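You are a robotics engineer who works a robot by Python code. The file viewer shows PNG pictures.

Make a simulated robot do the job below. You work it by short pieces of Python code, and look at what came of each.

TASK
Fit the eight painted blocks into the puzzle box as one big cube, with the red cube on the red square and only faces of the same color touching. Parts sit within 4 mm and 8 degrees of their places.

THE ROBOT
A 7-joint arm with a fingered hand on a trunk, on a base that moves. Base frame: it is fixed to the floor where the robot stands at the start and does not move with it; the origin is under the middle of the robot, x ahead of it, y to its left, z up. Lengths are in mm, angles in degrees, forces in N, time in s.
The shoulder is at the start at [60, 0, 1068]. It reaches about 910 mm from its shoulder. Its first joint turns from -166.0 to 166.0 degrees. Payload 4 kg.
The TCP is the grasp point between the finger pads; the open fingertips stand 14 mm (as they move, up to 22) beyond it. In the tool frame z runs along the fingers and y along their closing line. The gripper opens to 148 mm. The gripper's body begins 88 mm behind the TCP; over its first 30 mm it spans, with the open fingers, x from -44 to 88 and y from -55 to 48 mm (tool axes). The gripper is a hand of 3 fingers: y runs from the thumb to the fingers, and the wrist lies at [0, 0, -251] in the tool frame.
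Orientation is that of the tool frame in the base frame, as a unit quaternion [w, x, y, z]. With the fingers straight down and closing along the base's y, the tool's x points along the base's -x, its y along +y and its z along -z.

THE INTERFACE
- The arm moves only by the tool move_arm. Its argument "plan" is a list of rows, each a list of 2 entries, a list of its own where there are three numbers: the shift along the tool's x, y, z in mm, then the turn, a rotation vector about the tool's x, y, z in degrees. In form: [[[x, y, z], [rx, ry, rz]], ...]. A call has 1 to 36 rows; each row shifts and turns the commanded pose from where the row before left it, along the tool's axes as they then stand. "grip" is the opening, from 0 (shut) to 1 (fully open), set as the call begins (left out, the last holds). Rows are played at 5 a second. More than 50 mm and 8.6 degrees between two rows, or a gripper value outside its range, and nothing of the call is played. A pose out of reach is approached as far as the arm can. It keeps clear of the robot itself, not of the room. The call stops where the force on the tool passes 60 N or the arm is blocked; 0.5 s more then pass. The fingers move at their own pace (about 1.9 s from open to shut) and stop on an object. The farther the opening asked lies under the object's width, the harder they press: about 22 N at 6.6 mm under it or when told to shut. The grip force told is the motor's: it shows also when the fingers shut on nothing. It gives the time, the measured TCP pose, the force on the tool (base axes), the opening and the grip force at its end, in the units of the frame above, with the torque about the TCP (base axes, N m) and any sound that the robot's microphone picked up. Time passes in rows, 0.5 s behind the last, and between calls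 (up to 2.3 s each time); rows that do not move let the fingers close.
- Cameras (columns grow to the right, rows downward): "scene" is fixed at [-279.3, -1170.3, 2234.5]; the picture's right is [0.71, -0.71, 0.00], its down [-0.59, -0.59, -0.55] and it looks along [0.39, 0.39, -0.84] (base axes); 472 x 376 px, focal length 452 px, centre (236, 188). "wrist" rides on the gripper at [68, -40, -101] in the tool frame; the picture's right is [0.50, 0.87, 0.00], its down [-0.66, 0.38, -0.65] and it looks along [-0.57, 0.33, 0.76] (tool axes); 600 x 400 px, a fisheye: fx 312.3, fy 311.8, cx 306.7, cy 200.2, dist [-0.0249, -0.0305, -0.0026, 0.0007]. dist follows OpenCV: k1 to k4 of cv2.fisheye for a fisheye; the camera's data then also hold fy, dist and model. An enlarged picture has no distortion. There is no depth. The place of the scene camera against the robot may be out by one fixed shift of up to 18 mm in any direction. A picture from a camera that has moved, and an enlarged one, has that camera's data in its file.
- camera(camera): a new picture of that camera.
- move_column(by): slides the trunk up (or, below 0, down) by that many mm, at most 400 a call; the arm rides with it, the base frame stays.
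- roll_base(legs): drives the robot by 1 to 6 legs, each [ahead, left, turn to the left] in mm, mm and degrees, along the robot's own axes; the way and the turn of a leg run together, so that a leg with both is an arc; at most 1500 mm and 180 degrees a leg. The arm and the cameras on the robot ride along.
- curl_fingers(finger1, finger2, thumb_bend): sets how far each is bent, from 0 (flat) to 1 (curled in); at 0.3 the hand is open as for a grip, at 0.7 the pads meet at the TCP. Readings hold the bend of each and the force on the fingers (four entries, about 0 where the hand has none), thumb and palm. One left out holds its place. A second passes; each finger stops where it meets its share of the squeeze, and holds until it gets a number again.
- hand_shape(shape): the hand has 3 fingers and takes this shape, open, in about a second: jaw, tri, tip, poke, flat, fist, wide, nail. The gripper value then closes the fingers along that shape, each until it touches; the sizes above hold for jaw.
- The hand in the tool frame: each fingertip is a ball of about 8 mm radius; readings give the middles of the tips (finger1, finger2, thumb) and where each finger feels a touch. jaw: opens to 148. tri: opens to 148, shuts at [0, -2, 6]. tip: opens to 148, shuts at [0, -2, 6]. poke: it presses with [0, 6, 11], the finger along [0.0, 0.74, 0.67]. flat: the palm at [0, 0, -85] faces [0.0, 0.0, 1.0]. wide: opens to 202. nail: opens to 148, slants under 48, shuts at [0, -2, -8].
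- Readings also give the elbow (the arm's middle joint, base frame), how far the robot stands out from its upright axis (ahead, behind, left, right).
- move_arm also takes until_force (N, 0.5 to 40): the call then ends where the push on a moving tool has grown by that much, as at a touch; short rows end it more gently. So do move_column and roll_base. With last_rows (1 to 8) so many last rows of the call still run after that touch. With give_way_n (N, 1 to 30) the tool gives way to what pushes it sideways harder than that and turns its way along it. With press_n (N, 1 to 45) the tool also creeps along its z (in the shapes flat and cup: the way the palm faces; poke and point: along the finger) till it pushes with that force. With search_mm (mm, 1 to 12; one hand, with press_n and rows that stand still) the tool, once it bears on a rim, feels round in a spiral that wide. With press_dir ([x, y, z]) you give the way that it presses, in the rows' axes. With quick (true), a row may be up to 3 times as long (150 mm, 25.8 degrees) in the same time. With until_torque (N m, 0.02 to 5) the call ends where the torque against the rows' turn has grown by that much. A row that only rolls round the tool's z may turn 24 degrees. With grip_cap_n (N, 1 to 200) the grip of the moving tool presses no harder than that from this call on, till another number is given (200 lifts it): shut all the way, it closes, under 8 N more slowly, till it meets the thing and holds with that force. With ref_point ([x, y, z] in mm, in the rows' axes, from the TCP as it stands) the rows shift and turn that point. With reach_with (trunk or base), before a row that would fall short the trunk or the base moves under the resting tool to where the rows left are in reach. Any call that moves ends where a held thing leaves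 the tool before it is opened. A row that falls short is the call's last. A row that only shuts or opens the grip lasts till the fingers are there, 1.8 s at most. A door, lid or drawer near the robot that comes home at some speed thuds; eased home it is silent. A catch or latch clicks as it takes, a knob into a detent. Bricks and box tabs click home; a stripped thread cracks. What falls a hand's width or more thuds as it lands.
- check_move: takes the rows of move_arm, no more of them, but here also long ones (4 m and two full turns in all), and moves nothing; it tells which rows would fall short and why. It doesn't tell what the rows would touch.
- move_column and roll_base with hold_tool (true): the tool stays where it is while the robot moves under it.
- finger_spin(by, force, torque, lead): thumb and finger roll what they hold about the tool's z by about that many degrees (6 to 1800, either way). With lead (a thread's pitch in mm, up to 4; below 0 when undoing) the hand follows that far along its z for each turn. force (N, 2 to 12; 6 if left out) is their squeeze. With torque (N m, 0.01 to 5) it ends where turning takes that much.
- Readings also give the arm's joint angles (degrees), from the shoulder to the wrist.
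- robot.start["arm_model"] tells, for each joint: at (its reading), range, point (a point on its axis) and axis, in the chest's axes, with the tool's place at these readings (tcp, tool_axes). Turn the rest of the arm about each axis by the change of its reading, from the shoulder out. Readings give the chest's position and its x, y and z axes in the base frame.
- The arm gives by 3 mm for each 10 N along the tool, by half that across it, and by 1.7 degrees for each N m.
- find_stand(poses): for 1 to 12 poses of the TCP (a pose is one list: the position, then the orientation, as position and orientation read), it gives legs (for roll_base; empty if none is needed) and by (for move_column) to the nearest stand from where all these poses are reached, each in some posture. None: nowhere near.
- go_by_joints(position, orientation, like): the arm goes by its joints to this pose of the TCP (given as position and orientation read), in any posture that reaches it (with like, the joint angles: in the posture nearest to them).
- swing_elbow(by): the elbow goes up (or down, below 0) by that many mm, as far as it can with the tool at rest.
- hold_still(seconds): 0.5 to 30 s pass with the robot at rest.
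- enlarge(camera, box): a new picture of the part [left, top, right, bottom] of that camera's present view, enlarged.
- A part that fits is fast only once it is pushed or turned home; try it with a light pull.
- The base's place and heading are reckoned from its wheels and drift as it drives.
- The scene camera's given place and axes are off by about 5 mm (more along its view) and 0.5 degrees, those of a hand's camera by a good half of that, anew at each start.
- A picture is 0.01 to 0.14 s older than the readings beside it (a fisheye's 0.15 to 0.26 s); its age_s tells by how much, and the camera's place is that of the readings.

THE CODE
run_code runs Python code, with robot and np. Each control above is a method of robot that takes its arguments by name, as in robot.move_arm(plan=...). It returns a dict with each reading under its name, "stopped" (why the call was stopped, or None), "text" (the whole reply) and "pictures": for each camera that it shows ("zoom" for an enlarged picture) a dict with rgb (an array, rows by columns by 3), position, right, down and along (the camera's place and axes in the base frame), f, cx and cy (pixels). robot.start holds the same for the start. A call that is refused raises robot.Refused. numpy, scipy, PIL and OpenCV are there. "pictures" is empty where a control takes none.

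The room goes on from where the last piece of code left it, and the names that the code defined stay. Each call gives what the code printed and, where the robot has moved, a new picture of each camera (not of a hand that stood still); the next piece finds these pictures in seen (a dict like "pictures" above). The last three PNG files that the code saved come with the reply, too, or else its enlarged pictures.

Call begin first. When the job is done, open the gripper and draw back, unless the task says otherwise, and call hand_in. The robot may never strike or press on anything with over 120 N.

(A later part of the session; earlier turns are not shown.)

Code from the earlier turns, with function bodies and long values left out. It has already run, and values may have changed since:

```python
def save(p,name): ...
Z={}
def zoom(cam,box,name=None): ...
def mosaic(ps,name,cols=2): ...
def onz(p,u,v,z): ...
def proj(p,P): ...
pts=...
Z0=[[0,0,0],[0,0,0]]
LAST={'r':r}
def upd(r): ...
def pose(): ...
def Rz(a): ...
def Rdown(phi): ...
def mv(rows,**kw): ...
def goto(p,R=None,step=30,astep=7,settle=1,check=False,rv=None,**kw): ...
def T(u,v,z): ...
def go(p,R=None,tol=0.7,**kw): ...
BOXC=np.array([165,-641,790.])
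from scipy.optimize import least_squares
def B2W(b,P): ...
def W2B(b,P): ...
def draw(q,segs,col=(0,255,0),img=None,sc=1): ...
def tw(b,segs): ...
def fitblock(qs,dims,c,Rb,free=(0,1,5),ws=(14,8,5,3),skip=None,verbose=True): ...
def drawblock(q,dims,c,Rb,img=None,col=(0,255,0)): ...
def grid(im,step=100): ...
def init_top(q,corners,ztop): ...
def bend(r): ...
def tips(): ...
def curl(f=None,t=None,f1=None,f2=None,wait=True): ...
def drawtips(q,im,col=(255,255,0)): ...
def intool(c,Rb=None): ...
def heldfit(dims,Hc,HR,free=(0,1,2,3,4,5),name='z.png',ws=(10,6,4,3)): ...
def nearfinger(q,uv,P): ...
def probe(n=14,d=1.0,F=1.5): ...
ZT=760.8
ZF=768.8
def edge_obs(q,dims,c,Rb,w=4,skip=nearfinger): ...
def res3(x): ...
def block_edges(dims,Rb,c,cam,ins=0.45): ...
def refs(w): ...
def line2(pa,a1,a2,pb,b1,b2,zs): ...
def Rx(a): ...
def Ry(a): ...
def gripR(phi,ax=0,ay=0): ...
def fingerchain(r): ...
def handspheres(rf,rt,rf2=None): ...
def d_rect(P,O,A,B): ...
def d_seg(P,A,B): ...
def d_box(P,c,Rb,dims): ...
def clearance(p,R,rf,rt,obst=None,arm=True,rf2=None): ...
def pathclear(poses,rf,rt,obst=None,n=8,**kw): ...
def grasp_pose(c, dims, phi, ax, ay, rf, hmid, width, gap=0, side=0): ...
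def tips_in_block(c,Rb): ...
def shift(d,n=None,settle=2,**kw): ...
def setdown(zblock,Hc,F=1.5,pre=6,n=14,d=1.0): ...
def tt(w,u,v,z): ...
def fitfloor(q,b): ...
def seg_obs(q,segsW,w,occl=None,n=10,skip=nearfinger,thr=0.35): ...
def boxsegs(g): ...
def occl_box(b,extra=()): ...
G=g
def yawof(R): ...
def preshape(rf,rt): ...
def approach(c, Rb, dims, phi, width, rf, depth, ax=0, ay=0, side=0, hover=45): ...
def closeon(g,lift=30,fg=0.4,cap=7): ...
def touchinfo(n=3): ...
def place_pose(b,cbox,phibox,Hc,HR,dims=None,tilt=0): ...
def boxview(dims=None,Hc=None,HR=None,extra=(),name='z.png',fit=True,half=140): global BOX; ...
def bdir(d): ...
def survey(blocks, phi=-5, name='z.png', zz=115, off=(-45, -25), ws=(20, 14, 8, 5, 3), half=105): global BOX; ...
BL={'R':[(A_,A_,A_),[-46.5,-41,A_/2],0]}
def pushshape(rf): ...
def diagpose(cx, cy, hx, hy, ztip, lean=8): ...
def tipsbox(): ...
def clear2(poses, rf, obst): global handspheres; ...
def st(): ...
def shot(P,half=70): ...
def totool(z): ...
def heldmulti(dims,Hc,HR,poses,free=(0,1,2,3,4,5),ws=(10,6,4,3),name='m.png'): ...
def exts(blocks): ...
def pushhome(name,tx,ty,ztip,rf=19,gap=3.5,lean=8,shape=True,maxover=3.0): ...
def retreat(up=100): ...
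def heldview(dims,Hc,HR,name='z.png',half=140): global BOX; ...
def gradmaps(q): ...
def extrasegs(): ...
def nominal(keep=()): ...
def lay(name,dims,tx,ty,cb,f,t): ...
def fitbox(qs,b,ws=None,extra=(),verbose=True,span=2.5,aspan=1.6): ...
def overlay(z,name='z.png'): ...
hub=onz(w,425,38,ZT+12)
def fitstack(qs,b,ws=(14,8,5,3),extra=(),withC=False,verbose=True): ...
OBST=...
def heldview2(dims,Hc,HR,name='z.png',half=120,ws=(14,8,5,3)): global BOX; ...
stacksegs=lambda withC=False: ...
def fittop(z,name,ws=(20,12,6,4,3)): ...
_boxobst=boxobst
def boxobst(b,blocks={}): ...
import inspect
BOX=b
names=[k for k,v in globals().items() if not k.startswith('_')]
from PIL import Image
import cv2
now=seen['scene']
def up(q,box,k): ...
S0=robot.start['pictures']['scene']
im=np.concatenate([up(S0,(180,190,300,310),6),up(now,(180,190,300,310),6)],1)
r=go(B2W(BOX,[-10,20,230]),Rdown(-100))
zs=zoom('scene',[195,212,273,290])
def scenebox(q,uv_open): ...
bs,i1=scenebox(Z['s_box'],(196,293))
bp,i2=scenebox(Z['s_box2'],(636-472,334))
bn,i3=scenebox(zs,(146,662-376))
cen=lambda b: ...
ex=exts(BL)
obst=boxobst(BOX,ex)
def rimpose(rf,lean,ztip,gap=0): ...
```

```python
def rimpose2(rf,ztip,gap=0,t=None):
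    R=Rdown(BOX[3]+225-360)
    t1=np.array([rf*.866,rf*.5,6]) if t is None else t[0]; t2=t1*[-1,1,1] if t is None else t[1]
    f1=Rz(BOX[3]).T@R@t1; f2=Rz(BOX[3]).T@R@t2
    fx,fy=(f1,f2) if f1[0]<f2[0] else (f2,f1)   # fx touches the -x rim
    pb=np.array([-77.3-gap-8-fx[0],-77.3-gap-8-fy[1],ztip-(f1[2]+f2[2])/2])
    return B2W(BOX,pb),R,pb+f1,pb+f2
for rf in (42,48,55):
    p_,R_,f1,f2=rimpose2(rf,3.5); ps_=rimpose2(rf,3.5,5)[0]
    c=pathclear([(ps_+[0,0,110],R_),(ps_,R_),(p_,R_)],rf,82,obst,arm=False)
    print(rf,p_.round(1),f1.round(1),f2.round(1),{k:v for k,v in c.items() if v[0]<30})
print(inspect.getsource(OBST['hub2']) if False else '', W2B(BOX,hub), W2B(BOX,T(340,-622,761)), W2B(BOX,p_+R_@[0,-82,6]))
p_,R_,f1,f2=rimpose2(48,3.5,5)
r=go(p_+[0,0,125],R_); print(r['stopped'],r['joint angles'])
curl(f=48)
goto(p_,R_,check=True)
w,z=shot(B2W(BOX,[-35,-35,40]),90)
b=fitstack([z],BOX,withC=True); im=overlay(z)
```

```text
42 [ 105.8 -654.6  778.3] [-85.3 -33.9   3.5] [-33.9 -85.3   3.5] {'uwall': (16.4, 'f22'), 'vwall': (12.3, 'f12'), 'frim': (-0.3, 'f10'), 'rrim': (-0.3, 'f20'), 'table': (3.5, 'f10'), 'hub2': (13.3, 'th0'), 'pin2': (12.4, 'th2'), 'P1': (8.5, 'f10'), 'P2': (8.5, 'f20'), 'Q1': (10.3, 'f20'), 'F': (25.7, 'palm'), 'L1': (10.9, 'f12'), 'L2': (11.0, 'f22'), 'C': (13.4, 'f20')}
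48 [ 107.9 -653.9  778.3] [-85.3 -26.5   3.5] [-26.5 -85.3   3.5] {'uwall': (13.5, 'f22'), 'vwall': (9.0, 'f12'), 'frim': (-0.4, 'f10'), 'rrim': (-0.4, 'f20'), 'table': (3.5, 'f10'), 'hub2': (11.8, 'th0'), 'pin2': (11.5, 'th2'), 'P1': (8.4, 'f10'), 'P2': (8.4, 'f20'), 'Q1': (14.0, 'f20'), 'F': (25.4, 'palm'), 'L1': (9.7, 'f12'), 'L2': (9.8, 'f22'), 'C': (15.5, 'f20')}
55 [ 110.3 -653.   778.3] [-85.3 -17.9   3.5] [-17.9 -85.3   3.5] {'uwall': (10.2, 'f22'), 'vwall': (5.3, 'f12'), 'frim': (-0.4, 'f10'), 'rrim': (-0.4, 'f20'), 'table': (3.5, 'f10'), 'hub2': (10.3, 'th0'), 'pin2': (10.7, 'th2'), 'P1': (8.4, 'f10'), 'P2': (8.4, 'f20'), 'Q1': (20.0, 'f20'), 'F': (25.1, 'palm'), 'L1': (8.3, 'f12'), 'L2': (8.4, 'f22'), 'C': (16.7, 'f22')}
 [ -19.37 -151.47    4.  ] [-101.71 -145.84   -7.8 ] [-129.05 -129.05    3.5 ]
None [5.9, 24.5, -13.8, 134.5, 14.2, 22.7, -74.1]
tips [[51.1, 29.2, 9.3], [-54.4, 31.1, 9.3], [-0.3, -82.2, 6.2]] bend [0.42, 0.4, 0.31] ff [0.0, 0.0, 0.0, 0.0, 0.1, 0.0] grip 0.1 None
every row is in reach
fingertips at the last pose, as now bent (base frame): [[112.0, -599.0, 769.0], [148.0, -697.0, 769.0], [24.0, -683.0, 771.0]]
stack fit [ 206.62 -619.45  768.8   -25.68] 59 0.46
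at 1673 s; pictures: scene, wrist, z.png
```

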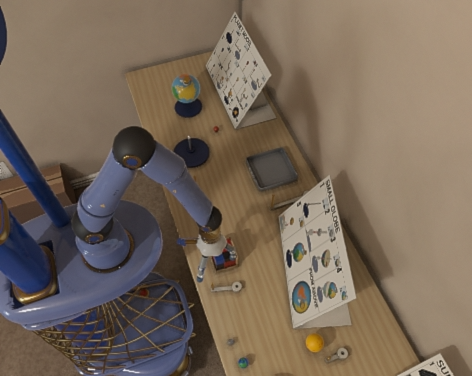

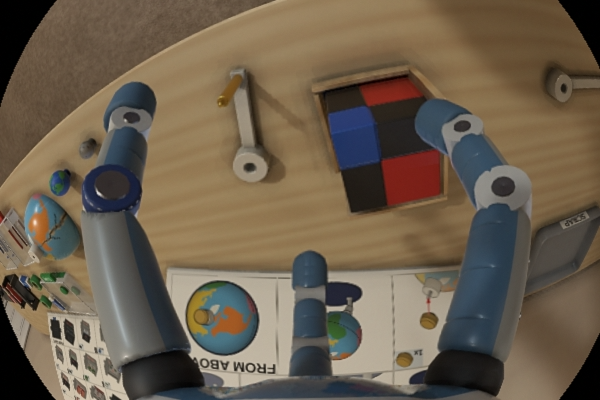

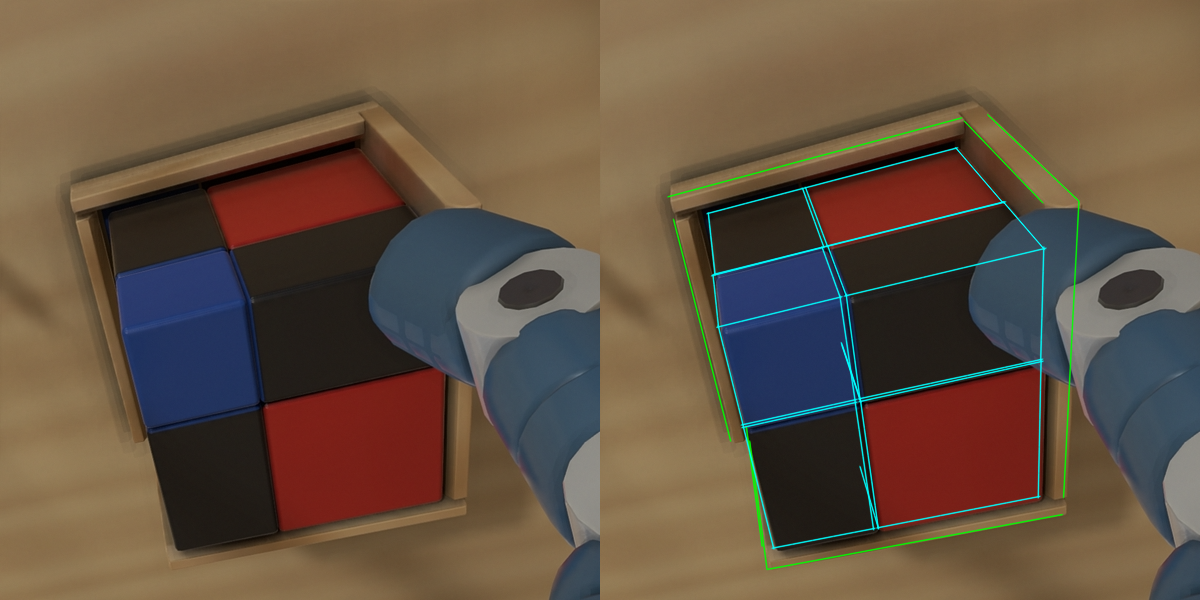

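```python
r=upd(robot.hold_still(seconds=1.0)); print(r['fingertips'],r['bend'])
print(bend(48))
r=curl(f=44)
r=upd(robot.hold_still(seconds=1.5)); print(r['fingertips'],r['bend'])
```

```text
[[51.1, 29.2, 9.3], [-51.9, 29.9, 8.9], [-0.3, -82.2, 6.2]] [0.42, 0.41, 0.31]
0.4837837837837837
tips [[40.1, 22.7, 5.7], [-38.7, 23.2, 6.1], [0.2, -83.7, 5.6]] bend [0.5, 0.5, 0.32] ff [0.0, 0.0, 0.0, 0.0, 0.0, 0.1] grip 0.0 None
[[40.1, 22.7, 5.7], [-38.7, 23.2, 6.1], [0.2, -83.7, 5.6]] [0.5, 0.5, 0.32]
at 1678 s; pictures: scene, wrist
```

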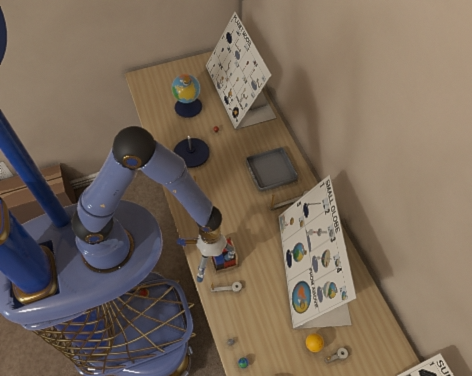

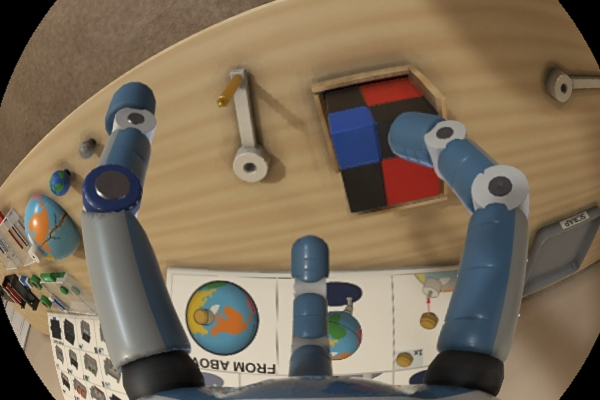

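```python
r=curl(t=42); r=upd(robot.hold_still(seconds=1.5)); t=tips(); print(t)
BOX=np.array([205.9,-619.7,ZF,-25.7]); obst=boxobst(BOX,exts(BL))
ps_,R_,f1,f2=rimpose2(45,4.5,5,t); print(ps_,f1,f2,pose()[0])
print(pathclear([(ps_+[0,0,110],R_),(ps_,R_)],45,-t[2][1],obst,arm=False))
r=go(ps_+[0,0,95],R_)
r=goto(ps_+[0,0,25],R_,step=5,settle=3,until_force=2); st()
w,z=shot(B2W(BOX,[-60,-60,10]),130)
im=draw(w,[(T(340,-622,761),T(340,-622,825)),(T(420,-642,765),T(342,-622,765))]+tw(BOX,boxsegs(G)),sc=2); Image.fromarray(im).save('w.png')
```

```text
tips [[40.1, 22.7, 5.7], [-38.7, 23.2, 6.1], [0.5, -43.3, 5.9]] bend [0.5, 0.5, 0.51] ff [0.1, 0.0, 0.0, 0.0, 0.0, 0.0] grip 0.1 None
[[ 40.1  22.7   5.7]
 [-38.7  23.2   6.1]
 [  0.5 -43.3   5.9]]
[ 101.21 -657.37  779.2 ] [-90.3  -34.93   4.7 ] [-34.23 -90.3    4.3 ] [ 101.2 -656.4  903.6]
{'uwall': (22.1, 'f22'), 'vwall': (17.8, 'f12'), 'frim': (4.1, 'f10'), 'rrim': (5.4, 'f20'), 'table': (4.4, 'f10'), 'hub2': (5.5, 'th0'), 'pin2': (8.4, 'th1'), 'R': (40.6, 'f10'), 'P1': (12.8, 'f10'), 'P2': (14.2, 'f20'), 'Q1': (13.7, 'f10'), 'F': (28.1, 'palm'), 'L1': (12.5, 'f10'), 'L2': (13.9, 'f20'), 'C': (13.6, 'f10')}
tips [[-88.9, -35.3, 29.7], [-32.7, -90.5, 29.4]] Fbox [ 0.24 -0.14 -0.47] ff [0.1, 0.0, 0.0, 0.0, 0.0, 0.0] touch []
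at 1689 s; pictures: scene, wrist, w.png
```

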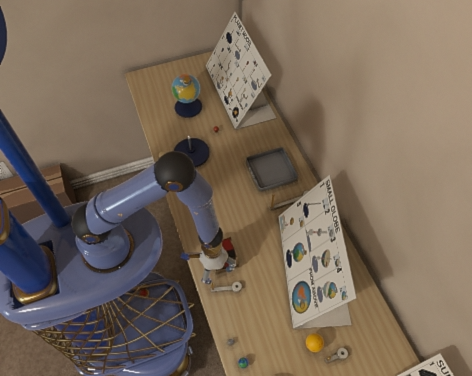

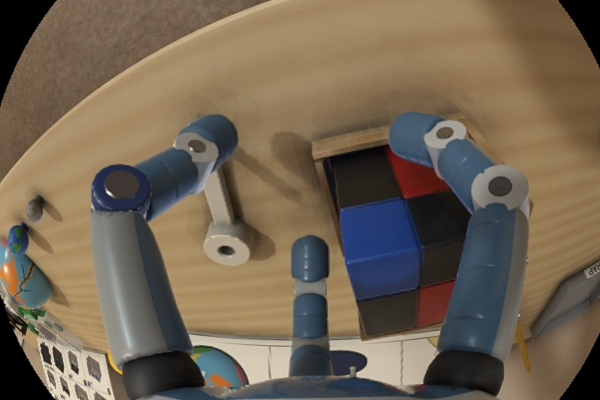

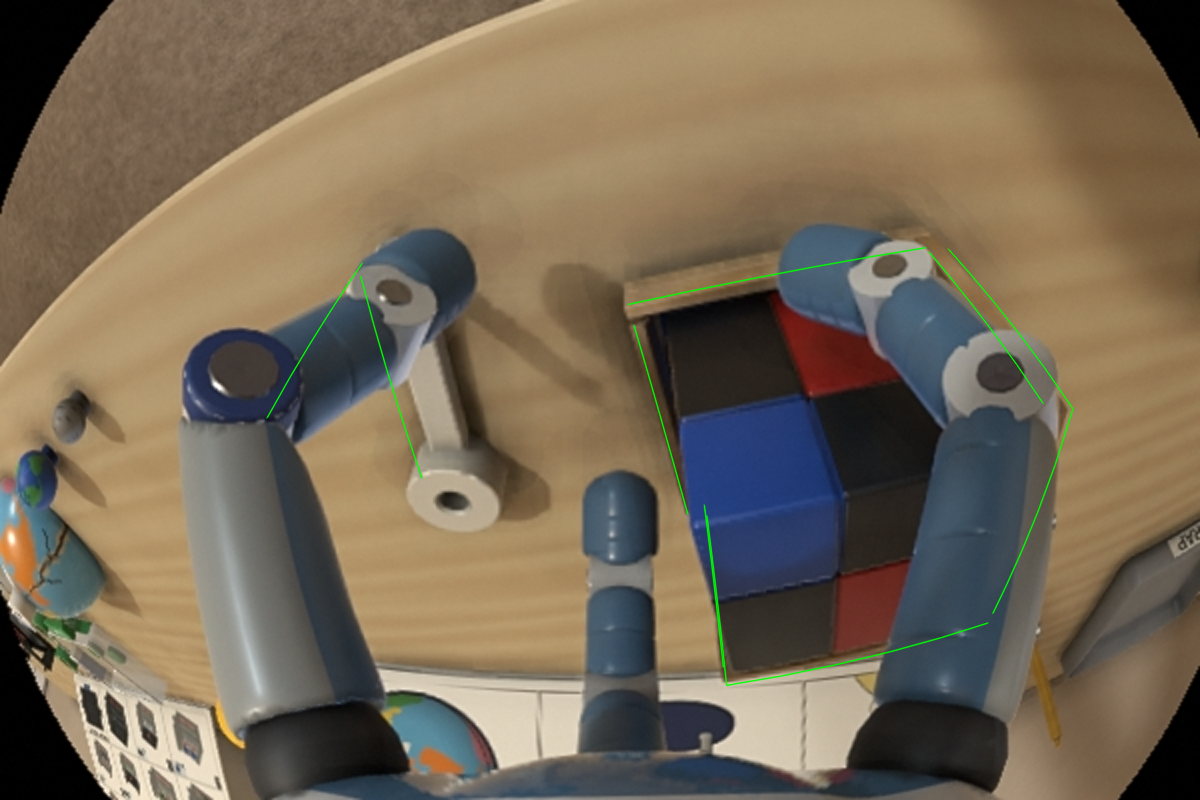

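```python
q=dict(w); q['position']=np.array(w['position'])+(np.array([101.2,-656.4,903.6])-pose()[0])
Pb=onz(q,238,76,ZT+8); print('pin base',W2B(BOX,Pb))
for zt in (30,40,50,60): print(zt,W2B(BOX,onz(q,222,102,ZT+zt)))
print('hub',W2B(BOX,onz(q,250,164,ZT+22)),W2B(BOX,onz(w,226,250,ZT+22)))
print('tips',tipsbox())
g_=np.array([[x,y,4] for x in range(-130,-80,2) for y in range(-160,-110,2)],float); d=OBST['pin2'](B2W(BOX,g_)); print('model pin',g_[np.argmin(d)],d.min())
p,R=pose(); print([(s[0],W2B(BOX,ps_+R_@s[1]).round(0).tolist()) for s in handspheres(45,43.3) if s[0].startswith('th')])
```

```text
pin base [-100.89 -130.85    0.  ]
30 [ -90.37 -143.36   22.  ]
40 [ -93.52 -139.5    32.  ]
50 [ -96.67 -135.65   42.  ]
60 [ -99.82 -131.79   52.  ]
hub [ -25.88 -145.22   14.  ] [ -26.95 -146.46   14.  ]
tips [[ -89.25  -34.36   29.45]
 [ -32.89  -89.44   29.1 ]
 [-107.53 -109.12   29.  ]]
model pin [-100. -132.    4.] -3.3045268110568258
[('th0', [-109.0, -110.0, 4.0]), ('th0', [-110.0, -111.0, 10.0]), ('th0', [-111.0, -113.0, 16.0]), ('th0', [-113.0, -114.0, 21.0]), ('th1', [-114.0, -115.0, 27.0]), ('th1', [-116.0, -117.0, 34.0]), ('th1', [-117.0, -119.0, 42.0]), ('th1', [-119.0, -121.0, 49.0]), ('th2', [-121.0, -122.0, 57.0]), ('th2', [-117.0, -118.0, 67.0]), ('th2', [-113.0, -114.0, 78.0]), ('th2', [-108.0, -110.0, 89.0])]
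at 1689 s; pictures: none, as the robot has not moved
```

```python
r=goto(ps_,R_,step=3,settle=3,until_force=2); st()
if not r['stopped']:
    r=go(ps_,R_); st()
    pA=pose()[0].copy()
    r=shift(bdir([12,12,0]),n=14,settle=3,until_force=7); st()
    w,z=shot(B2W(BOX,[-35,-35,30]),130)
    zs=zoom('scene',[195,212,273,290]); mosaic([z,zs],'m.png')
```

```text
tips [[-90.7, -35.0, 3.9], [-34.6, -90.3, 3.2]] Fbox [0.23 0.14 0.  ] ff [0.0, 0.0, 0.1, 0.0, 0.0, 0.1] touch []
tips [[-89.6, -34.5, 5.0], [-33.6, -89.9, 4.1]] Fbox [ 0.04 -0.15  0.09] ff [0.0, 0.1, 0.0, 0.1, 0.0, 0.0] touch []
tips [[-76.9, -21.9, 5.6], [-22.8, -77.7, 5.0]] Fbox [-1.38 -1.34  0.09] ff [1.4, 2.0, 0.0, 0.0, 0.1, 0.0] touch [True, True, False]
at 1699 s; pictures: scene, wrist, m.png
```

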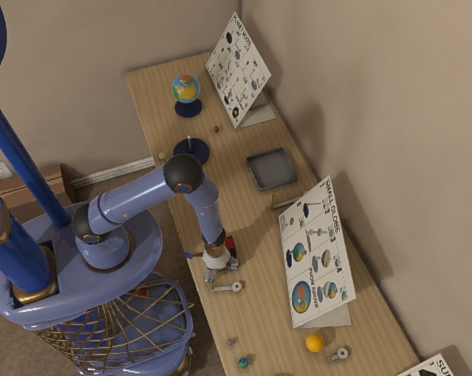

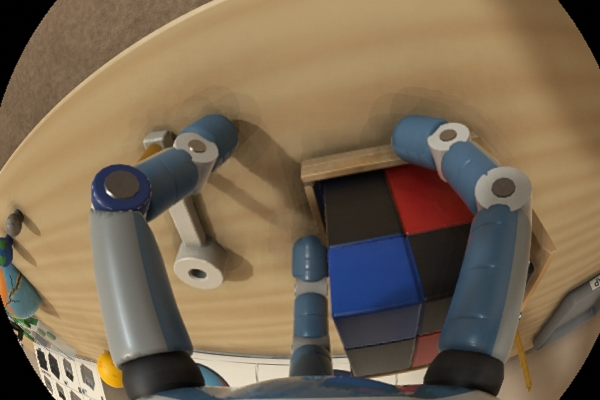

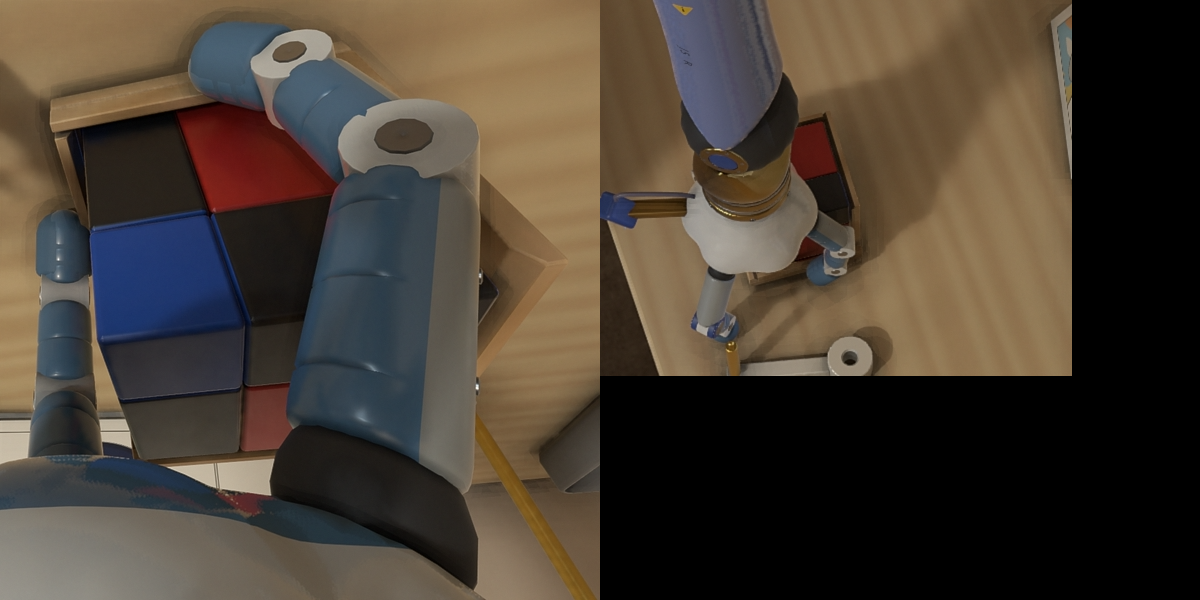

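```python
r=shift(bdir([17.5,17.5,0]),n=20,settle=3,until_force=5); st()
tb_=tipsbox()
r=shift(bdir([-4,-4,0]),n=4,settle=2); st()
r=shift([0,0,120],n=16,settle=3); st()
BOXold=BOX.copy()
o=B2W(BOX,[tb_[0][0]+85.3,tb_[1][1]+85.3,0]); BOX=np.array([o[0],o[1],ZF,BOX[3]]); print(BOX)
r=mv([Z0]*8,grip=1.0)
r=go(B2W(BOX,[-40,-40,140]),Rdown(-100)); print(r['stopped'])
w,z=shot(B2W(BOX,[-35,-35,50]),90)
BOX=fitstack([z],BOX,ws=(24,14,8,5,3),withC=True)
for n in ('F','L1','L2','C'): fittop(z,n)
im=overlay(z)
dd=cen(BOX)-cen(BOXold); print('moved',dd,np.linalg.norm(dd),'from start',np.linalg.norm(cen(bs)-cen(bn)-dd))
```

```text
STOPPED: stopped in row 8: the held thing left the tool; the commanded pose is now the measured one
tips [[-72.8, -18.4, 5.9], [-17.9, -74.3, 4.6]] Fbox [-0.55 -1.15  0.4 ] ff [0.1, 1.2, 0.0, 0.0, 0.0, 0.1] touch [False, True, False]
tips [[-77.8, -23.0, 4.7], [-22.8, -78.9, 3.3]] Fbox [-0.5  -0.11 -0.24] ff [0.1, 0.0, 0.0, 0.0, 0.0, 0.0] touch []
tips [[-78.9, -21.8, 127.2], [-23.9, -77.7, 125.8]] Fbox [0.03 0.09 0.04] ff [0.0, 0.0, 0.1, 0.0, 0.0, 0.0] touch []
[ 221.95 -615.23  768.8   -25.7 ]
None
stack fit [ 219.28 -619.74  768.8   -28.14] 80 0.83
F [-20.18 -19.22   0.51]
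L1 [-55.55 -19.24   0.66]
L2 [-18.6  -54.73   0.56]
C [-54.74 -54.66   0.61]
moved [12.72  1.98] 12.872973179486896 from start 64.5364724300886
at 1712 s; pictures: scene, wrist, z.png
```

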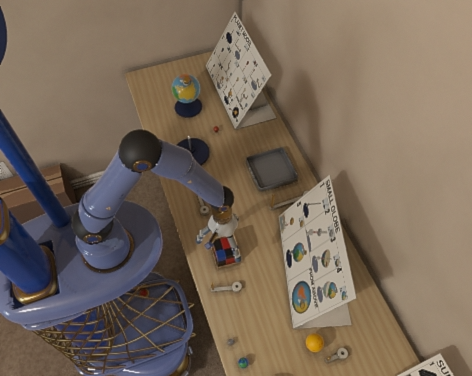

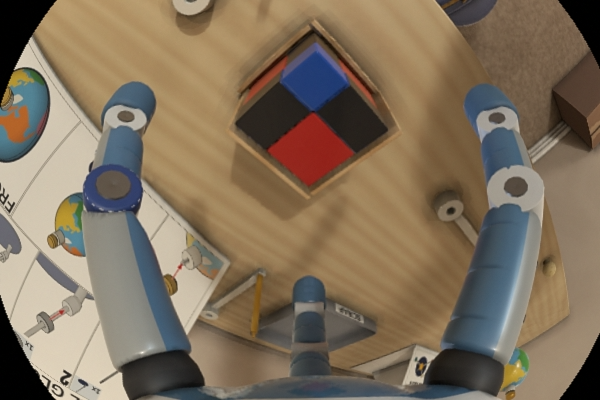

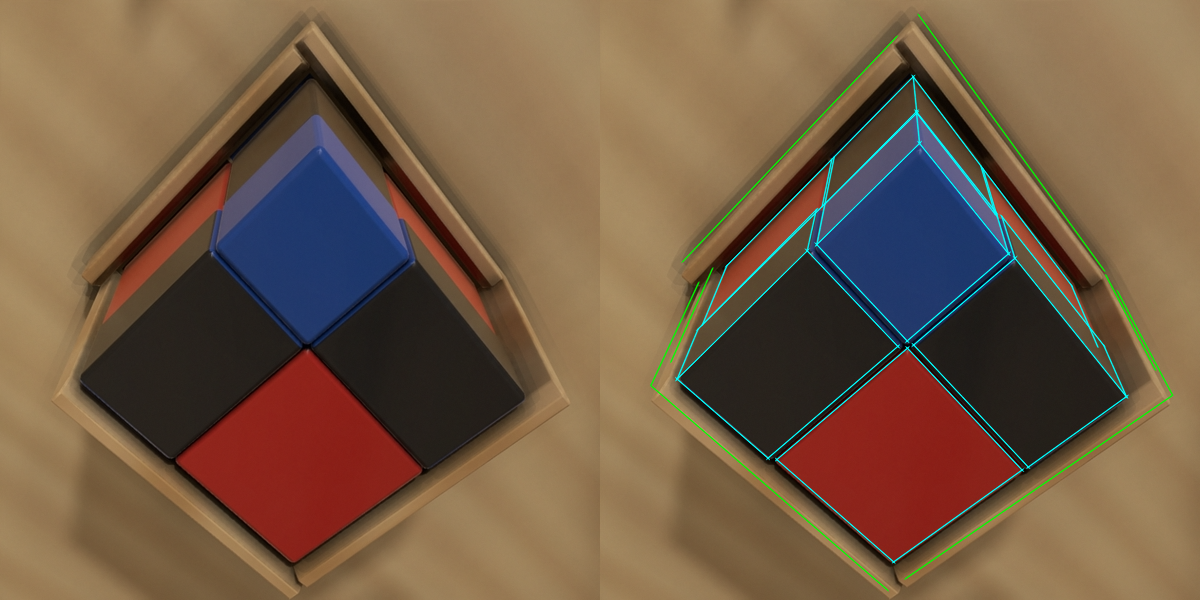

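```python
o=B2W(BOX,[1.4,1.4,0]); BOXs=BOX.copy(); BOX=np.array([o[0],o[1],ZF,BOX[3]])
for v in BL.values(): v[1]=np.array(v[1],float)-[1.4,1.4,0]
obst=boxobst(BOX,exts(BL))
p_,R_,f1,f2=rimpose2(45,4.5,5)
r=go(p_+[0,0,125],R_); print(r['stopped'])
for i in range(3):
    r=curl(f=44,t=42); r=upd(robot.hold_still(seconds=1.2)); t=tips()
    if abs(np.hypot(*t[0,:2])-45)<3 and abs(np.hypot(*t[1,:2])-45)<3 and abs(t[2,1]+43)<4: break
print(t)
ps_,R_,f1,f2=rimpose2(45,4.5,4,t)
c=pathclear([(ps_+[0,0,110],R_),(ps_,R_)],45,-t[2][1],obst,arm=False); print(c)
c2=pathclear([(ps_,R_),(ps_+bdir([23,23,0]),R_)],45,-t[2][1],{k:obst[k] for k in('hub2','pin2')},arm=False); print(c2)
assert min(v[0] for v in c.values())>2.5 and min(v[0] for v in c2.values())>3
r=go(ps_+[0,0,95],R_)
r=goto(ps_+[0,0,15],R_,step=5,settle=3,until_force=2); st()
if not r['stopped']:
    r=goto(ps_,R_,step=3,settle=3,until_force=2); st()
    if not r['stopped']: r=go(ps_,R_); st()
```

```text
None
tips [[44.1, 24.9, 7.5], [-44.7, 26.2, 7.7], [0.3, -48.2, 8.6]] bend [0.47, 0.46, 0.51] ff [0.0, 0.0, 0.1, 0.0, 0.0, 0.0] grip 0.1 None
[[ 39.7  22.7   6.3]
 [-39.3  22.9   5.5]
 [  0.7 -44.4   5.8]]
{'uwall': (20.4, 'f22'), 'vwall': (16.0, 'f12'), 'frim': (3.4, 'f10'), 'rrim': (3.8, 'f20'), 'table': (4.4, 'f10'), 'hub2': (15.3, 'th0'), 'pin2': (13.2, 'th2'), 'R': (38.5, 'f10'), 'P1': (10.7, 'f10'), 'P2': (11.1, 'f20'), 'Q1': (12.7, 'f10'), 'F': (27.2, 'palm'), 'L1': (9.5, 'f10'), 'L2': (10.8, 'f20'), 'C': (12.5, 'f10')}
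{'hub2': (15.3, 'th0'), 'pin2': (13.2, 'th2')}
tips [[-88.6, -32.2, 21.5], [-33.3, -88.0, 21.9]] Fbox [ 0.14  0.16 -0.12] ff [0.0, 0.0, 0.0, 0.0, 0.0, 0.0] touch []
tips [[-90.2, -34.6, 2.9], [-35.0, -90.5, 3.5]] Fbox [-0.19  0.02 -0.15] ff [0.0, 0.0, 0.0, 0.0, 0.1, 0.0] touch []
tips [[-89.8, -33.9, 4.8], [-34.1, -89.3, 5.6]] Fbox [0.04 0.   0.17] ff [0.1, 0.1, 0.0, 0.0, 0.0, 0.0] touch []
at 1733 s; pictures: scene, wrist
```

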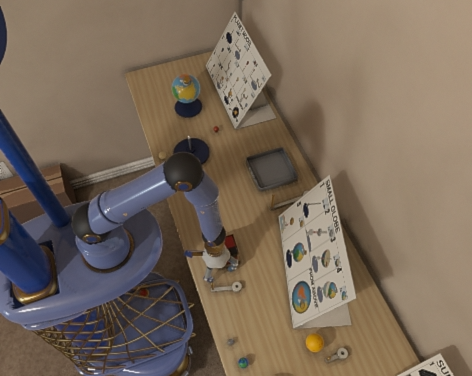

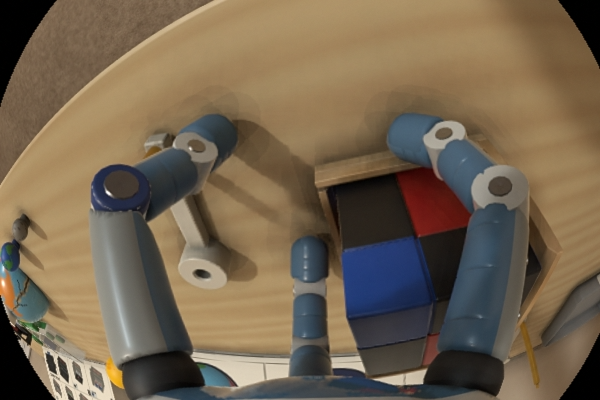

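```python
pend=ps_+bdir([22.3,22.3,0])
for i in range(4):
    d=pend-pose()[0]
    if np.linalg.norm(d[:2])<1.5: break
    r=shift(d,n=max(2,int(np.linalg.norm(d)/1.5)),settle=3,until_force=7); st()
    if r['stopped'] and 'left the tool' not in r['stopped']: break
w,z=shot(B2W(BOX,[-20,-20,30]),130); mosaic([z],'m.png',cols=1)
tb_=tipsbox()
```

```text
tips [[-69.6, -13.0, 4.7], [-12.3, -66.6, 4.8]] Fbox [-1.6  -1.7   0.53] ff [1.7, 1.8, 0.1, 0.0, 0.0, 0.0] touch [True, True, False]
tips [[-67.3, -11.4, 4.4], [-11.2, -64.5, 4.7]] Fbox [-1.5  -1.57  0.02] ff [1.8, 1.5, 0.0, 0.0, 0.1, 0.0] touch [True, True, False]
at 1740 s; pictures: scene, wrist, m.png
```

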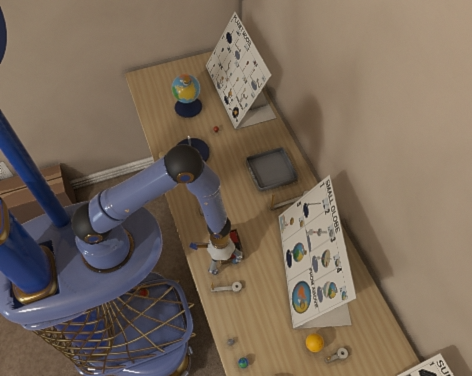

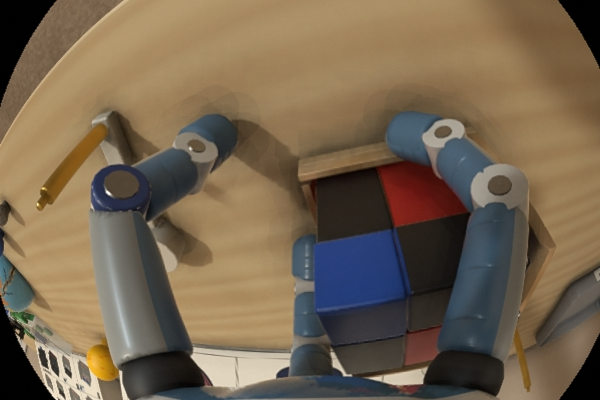

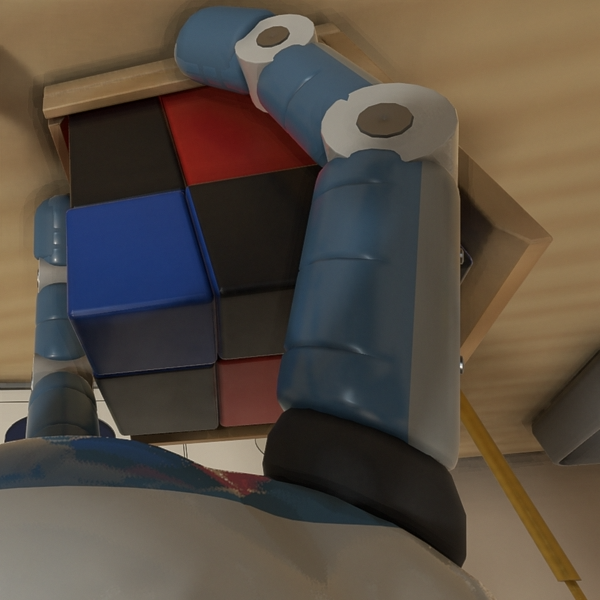

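```python
r=shift(bdir([-7,-7,0]),n=6,settle=2); st()
r=shift([0,0,120],n=16,settle=3); st()
o=B2W(BOX,[tb_[0][0]+85.3-2.5,tb_[1][1]+85.3-2.5,0]); BOX=np.array([o[0],o[1],ZF,BOX[3]]); print(BOX)
r=mv([Z0]*10,grip=1.0)
r=go(B2W(BOX,[-40,-40,140]),Rdown(-100)); print(r['stopped'])
w,z=shot(B2W(BOX,[-35,-35,50]),90)
im=overlay(z)
```

```text
STOPPED: stopped in row 5: the held thing left the tool; the commanded pose is now the measured one
tips [[-68.8, -12.9, 3.8], [-13.2, -68.3, 3.8]] Fbox [ 0.01 -0.22 -0.1 ] ff [0.1, 0.0, 0.0, 0.0, 0.1, 0.0] touch []
tips [[-68.7, -13.1, 124.8], [-13.1, -68.5, 124.8]] Fbox [ 0.23 -0.48  0.24] ff [0.1, 0.0, 0.0, 0.1, 0.0, 0.0] touch []
[ 242.77 -610.72  768.8   -28.14]
None
at 1752 s; pictures: scene, wrist, z.png
```

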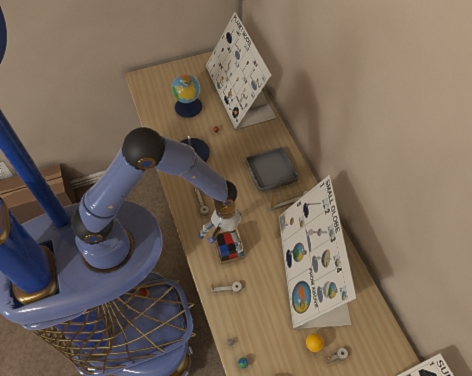

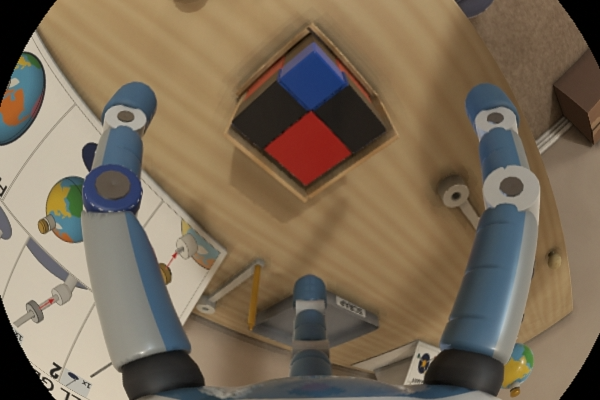

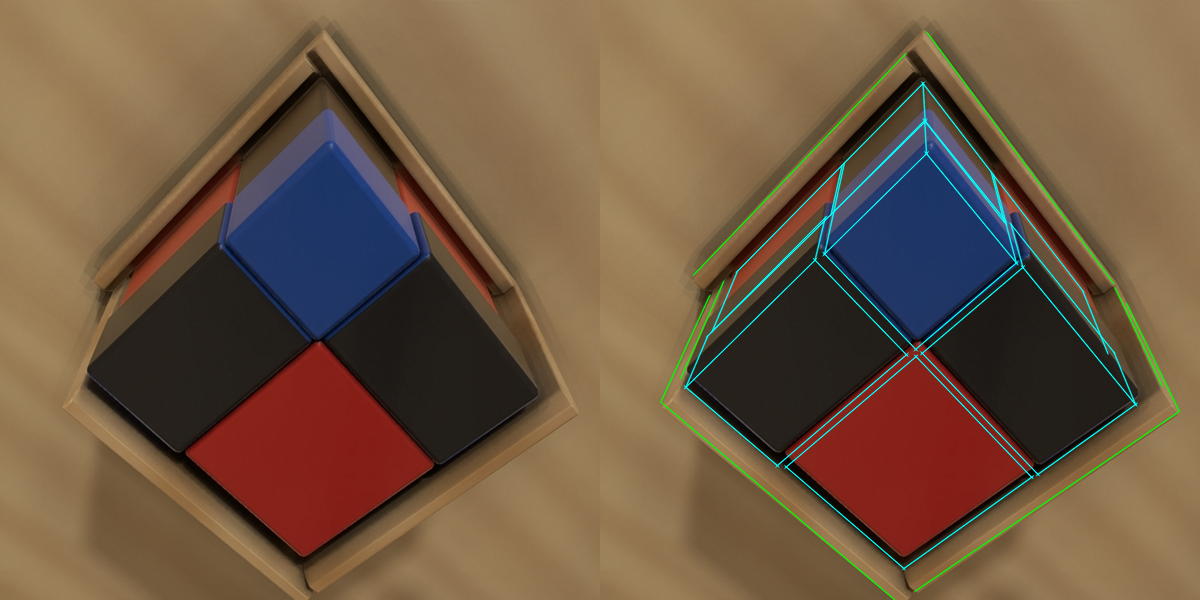

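```python
def fitbox2(q,b,ws=(4,3,2)):
    S0=boxsegs(G)[:4]; ex=list(exts(BL).values())
    for w_ in ws:
        ob=seg_obs(q,tw(b,S0),w_+2,None,n=16,thr=0.45)
        def f(x):
            S_=tw([x[0],x[1],ZF,x[2]],S0); return np.array([(proj(q,S_[si][0]+(S_[si][1]-S_[si][0])*t)[0]-U)@nn for si,t,nn,U in ob])
        so=least_squares(f,b[[0,1,3]],loss='cauchy',f_scale=1); b=np.array([so.x[0],so.x[1],ZF,so.x[2]])
    print('box',b,len(so.fun),np.median(np.abs(so.fun))); return b
BOX=fitbox2(z,BOX)
dd=cen(BOX)-cen(BOXold); print('moved',dd,'from start',np.linalg.norm(cen(bs)-cen(bn)-dd),'from slid place',np.linalg.norm(cen(bp)-cen(bn)-dd))
def topcorners(z,uvs,zz=69.5):
    P=np.array([W2B(BOX,onz(z,u,v,ZF+zz)) for u,v in uvs]); return P[:,:2]
for n,uv in dict(F=[(318,341),(434,466),(303,557),(185,454)],L1=[(430,255),(539,391),(440,466),(324,343)],L2=[(221,244),(314,342),(178,453),(86,371)],C=[(331,142),(423,251),(316,340),(224,246)]).items():
    P=topcorners(z,uv); print(n,P.round(1).tolist(),P.mean(0).round(1)); BL[n][1]=np.r_[P.mean(0),BL[n][1][2]]
for n in ('F','L1','L2','C'): fittop(z,n,ws=(8,5,3,3))
im=overlay(z)
zs=zoom('scene',[195,205,273,283]); save(zs,'s.png')
```

```text
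box [ 242.24 -610.62  768.8   -27.71] 61 1.0747406880242618
moved [35.79 10.74] from start 39.905388858897446 from slid place 44.17659911375155
F [[-44.3, -43.1], [-44.0, -2.1], [-3.4, -2.8], [-3.4, -43.2]] [-23.8 -22.8]
L1 [[-72.5, -41.5], [-72.5, -2.1], [-45.1, -1.2], [-45.0, -41.9]] [-58.8 -21.7]
L2 [[-43.5, -70.7], [-43.6, -43.5], [-2.4, -44.5], [-2.7, -71.6]] [-23.  -57.6]
C [[-71.4, -69.9], [-72.0, -43.1], [-44.2, -43.5], [-43.7, -70.0]] [-57.8 -56.6]
F [-23.91 -22.8   -0.65]
L1 [-59.17 -21.81  -0.5 ]
L2 [-22.94 -58.2   -0.65]
C [-58.19 -57.16  -0.6 ]
at 1752 s; pictures: z.png, s.png
```

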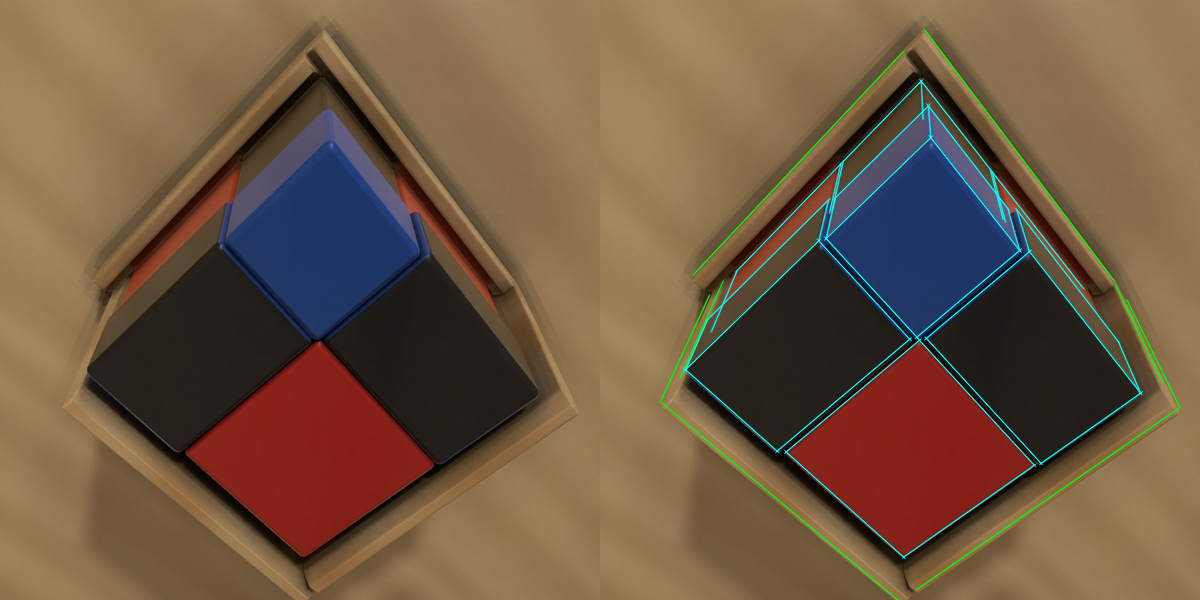

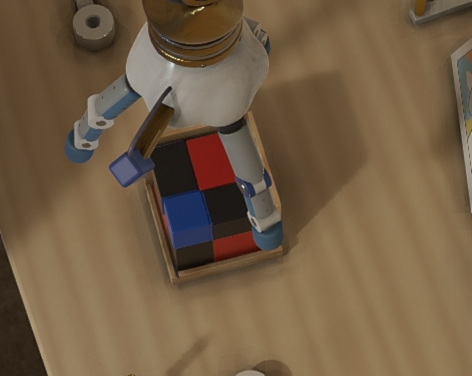

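```python
def facepose(xf,yf,ztip,t):
    R=Rdown(BOX[3]+225-360); f1=Rz(BOX[3]).T@R@t[0]; f2=Rz(BOX[3]).T@R@t[1]
    pb=np.array([xf-8-f1[0],yf-8-f2[1],ztip-(f1[2]+f2[2])/2]); return B2W(BOX,pb),R,pb+f1,pb+f2
for k,c in dict(R=(-21.5,-21.5),P1=(-56.3,-21.5),P2=(-21.5,-56.3),Q1=(-56.5,-56.5)).items(): BL[k][1]=np.r_[c,20.9]
obst=boxobst(BOX,exts(BL))
p_,R_,f1,f2=facepose(-77,-76,53,t)
r=go(p_+[0,0,85],R_); print(r['stopped'])
for i in range(3):
    r=curl(f=45,t=42); r=upd(robot.hold_still(seconds=1.2)); t=tips()
    if abs(np.hypot(*t[0,:2])-46)<3 and abs(np.hypot(*t[1,:2])-46)<3 and abs(t[2,1]+43)<4: break
ps_,R_,f1,f2=facepose(-73.1-4.5,-72.1-4.5,53,t); print(f1,f2)
c=pathclear([(ps_+[0,0,60],R_),(ps_,R_)],46,-t[2][1],obst,arm=False); print(c)
assert min(v[0] for v in c.values())>2
r=go(ps_+[0,0,45],R_)
r=goto(ps_,R_,step=4,settle=3,until_force=2); st()
if not r['stopped']:
    r=go(ps_,R_); st()
    w,z=shot(B2W(BOX,[-45,-45,55]),130); mosaic([z],'m.png',cols=1)
```

```text
None
tips [[49.5, 27.6, 9.7], [-45.0, 25.5, 8.5], [0.2, -49.0, 8.4]] bend [0.43, 0.46, 0.51] ff [0.0, 0.1, 0.0, 0.1, 0.0, 0.0] grip 0.0 None
tips [[39.1, 22.9, 5.9], [-40.1, 21.8, 6.4], [0.3, -43.3, 6.1]] bend [0.5, 0.5, 0.51] ff [0.0, 0.0, 0.0, 0.1, 0.0, 0.0] grip 0.0 None
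[-85.6  -27.82  53.25] [-30.37 -84.6   52.75]
{'uwall': (19.1, 'f21'), 'vwall': (15.3, 'f11'), 'frim': (38.0, 'f10'), 'rrim': (37.6, 'f20'), 'table': (53.1, 'f10'), 'hub2': (62.4, 'th0'), 'pin2': (45.0, 'th0'), 'R': (34.8, 'f20'), 'P1': (11.5, 'f10'), 'P2': (9.6, 'f20'), 'Q1': (13.7, 'f20'), 'F': (31.4, 'f20'), 'L1': (4.4, 'f10'), 'L2': (2.9, 'f20'), 'C': (11.2, 'f20')}
tips [[-86.3, -26.8, 55.3], [-31.4, -83.9, 54.7]] Fbox [-0.02  0.07  0.1 ] ff [0.1, 0.0, 0.1, 0.1, 0.0, 0.0] touch []
tips [[-85.5, -27.9, 50.5], [-30.4, -84.9, 49.8]] Fbox [ 0.1   0.12 -0.03] ff [0.0, 0.0, 0.1, 0.1, 0.0, 0.1] touch []
at 1773 s; pictures: scene, wrist, m.png
```

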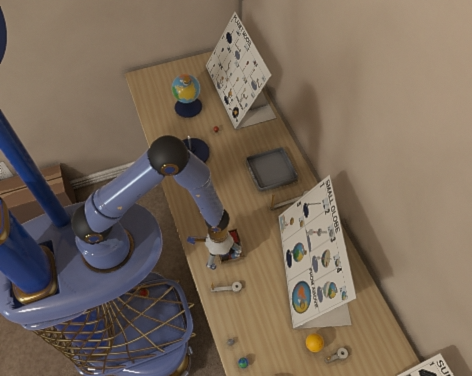

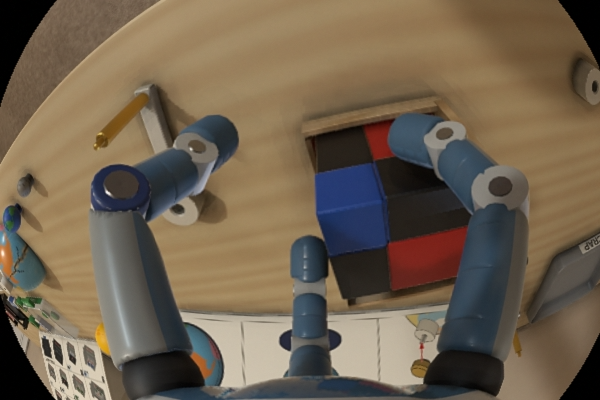

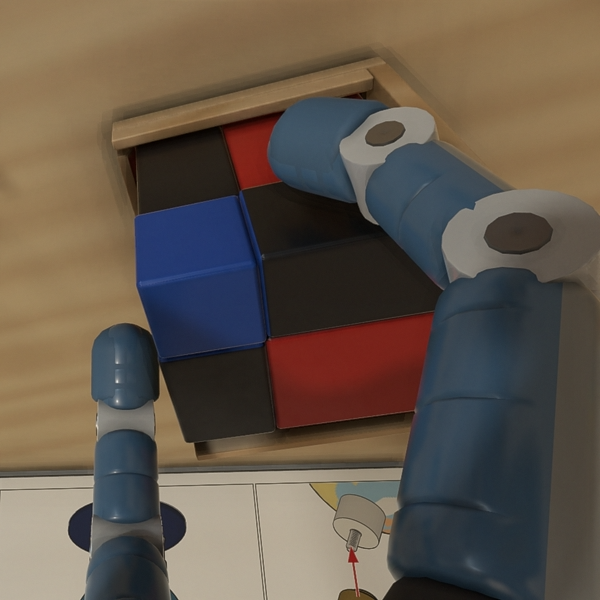

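```python
def stepin(xt,yt,thr=0.9,over=1.5,n=24,s=0.6):
    # xt,yt: outer faces when flush; tips stop at most `over` past them
    for i in range(n):
        ff=LAST['r']['finger forces']; tb=tipsbox()
        sx=s if (ff[0]<thr and tb[0][0]+8<xt+over) else 0; sy=s if (ff[1]<thr and tb[1][1]+8<yt+over) else 0
        if sx==0 and sy==0: break
        r=shift(bdir([sx,sy,0]),n=1,settle=3); tb=tipsbox()
        print(i,round(tb[0][0]+8,1),round(tb[1][1]+8,1),round(tb[0][2],1),r['finger forces'][:2],(np.array(r.get('mean force',r['force']))@Rz(BOX[3])).round(1))
r=shift(bdir([1.5,1.5,3]),n=2,settle=4); st()
stepin(-68.3,-68.3)
w,z=shot(B2W(BOX,[-45,-45,55]),130); mosaic([z],'m.png',cols=1)
```

```text
tips [[-83.7, -25.5, 55.0], [-28.6, -82.4, 54.4]] Fbox [-0.12 -0.21 -0.05] ff [0.1, 0.1, 0.0, 0.0, 0.0, 0.0] touch []
0 -73.0 -74.0 54.7 [0.0, 0.1] [-0.3  0.2  0. ]
1 -72.6 -74.3 54.8 [0.0, 0.1] [-0.2 -0.2  0.2]
2 -73.7 -73.0 54.6 [0.1, 0.0] [-0.1 -0.2 -0. ]
3 -71.9 -72.4 54.4 [0.1, 0.1] [-0.1 -0.2 -0.2]
4 -71.9 -72.4 54.5 [0.0, 0.2] [-0.  -0.2 -0.1]
5 -71.8 -71.0 55.8 [0.0, 0.3] [-0.3 -0.4  0.1]
6 -71.7 -71.0 55.7 [0.0, 0.2] [-0.1 -0.4  0.2]
7 -71.4 -69.6 53.8 [0.2, 0.1] [-0.5 -0.2  0.4]
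8 -69.7 -69.4 55.3 [0.1, 0.1] [-0.2 -0.   0. ]
9 -70.3 -69.1 55.3 [0.3, 0.0] [-0.1 -0.1  0. ]
10 -69.2 -67.8 54.3 [0.1, 0.3] [-0.2 -0.1  0.3]
11 -68.1 -69.2 54.8 [0.2, 0.1] [-0.1 -0.2 -0.3]
12 -67.7 -68.1 53.9 [0.1, 0.2] [ 0.3  0.1 -0.1]
13 -68.0 -64.6 54.0 [0.2, 1.0] [-0.1 -0.1 -0.1]
14 -66.7 -66.2 53.2 [0.5, 0.4] [-0.4 -0.5  0.3]
at 1789 s; pictures: scene, wrist, m.png
```

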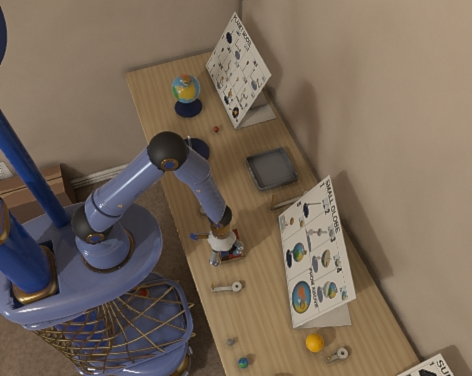

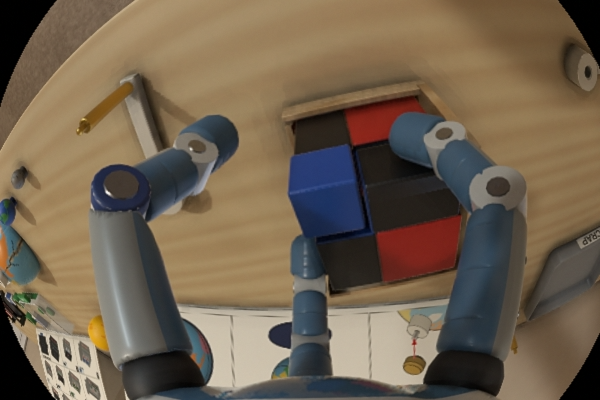

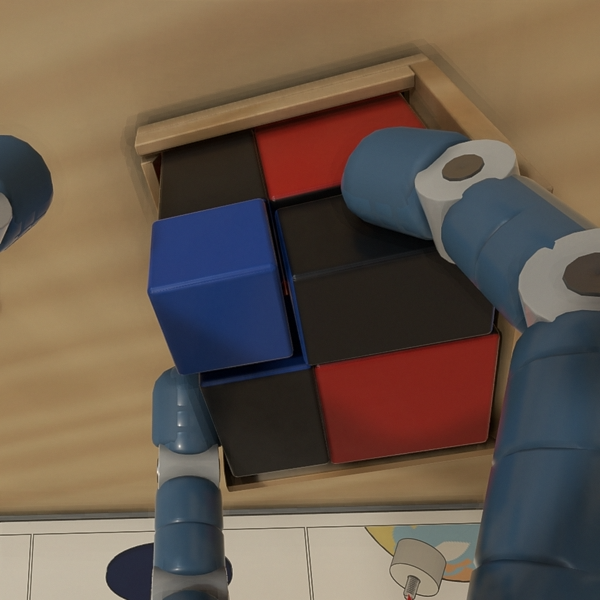

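```python
r=shift(bdir([-6,-6,0]),n=4,settle=2); st()
if r['stopped']: r=shift(bdir([-3,-3,0]),n=2,settle=2); st()
r=shift([0,0,75],n=12,settle=3); st()
r=mv([Z0]*10,grip=1.0)
r=go(B2W(BOX,[-40,-40,140]),Rdown(-100)); print(r['stopped'])
w,z=shot(B2W(BOX,[-35,-35,50]),90)
for k,c in dict(F=(-20,-20),L1=(-54.7,-20),L2=(-20,-54.7)).items(): BL[k][1]=np.r_[c,55.6]; BL[k][2]=0
BOX=fitbox2(z,BOX)
for n in ('F','L1','L2','C'): fittop(z,n,ws=(12,8,5,3,3))
im=overlay(z)
```

```text
tips [[-79.9, -23.7, 55.5], [-24.5, -78.8, 54.9]] Fbox [-0.13 -0.14  0.  ] ff [0.1, 0.0, 0.1, 0.1, 0.0, 0.1] touch []
tips [[-79.7, -24.1, 129.0], [-24.3, -79.1, 128.3]] Fbox [-0.33 -0.05 -0.12] ff [0.1, 0.0, 0.0, 0.0, 0.0, 0.1] touch []
None
box [ 243.62 -610.41  768.8   -27.81] 64 0.8430452521722086
F [-19.   -18.46   0.01]
L1 [-54.15 -19.48   0.06]
L2 [-18.76 -53.63   0.2 ]
C [-58.32 -57.21  -0.45]
at 1800 s; pictures: scene, wrist, z.png
```

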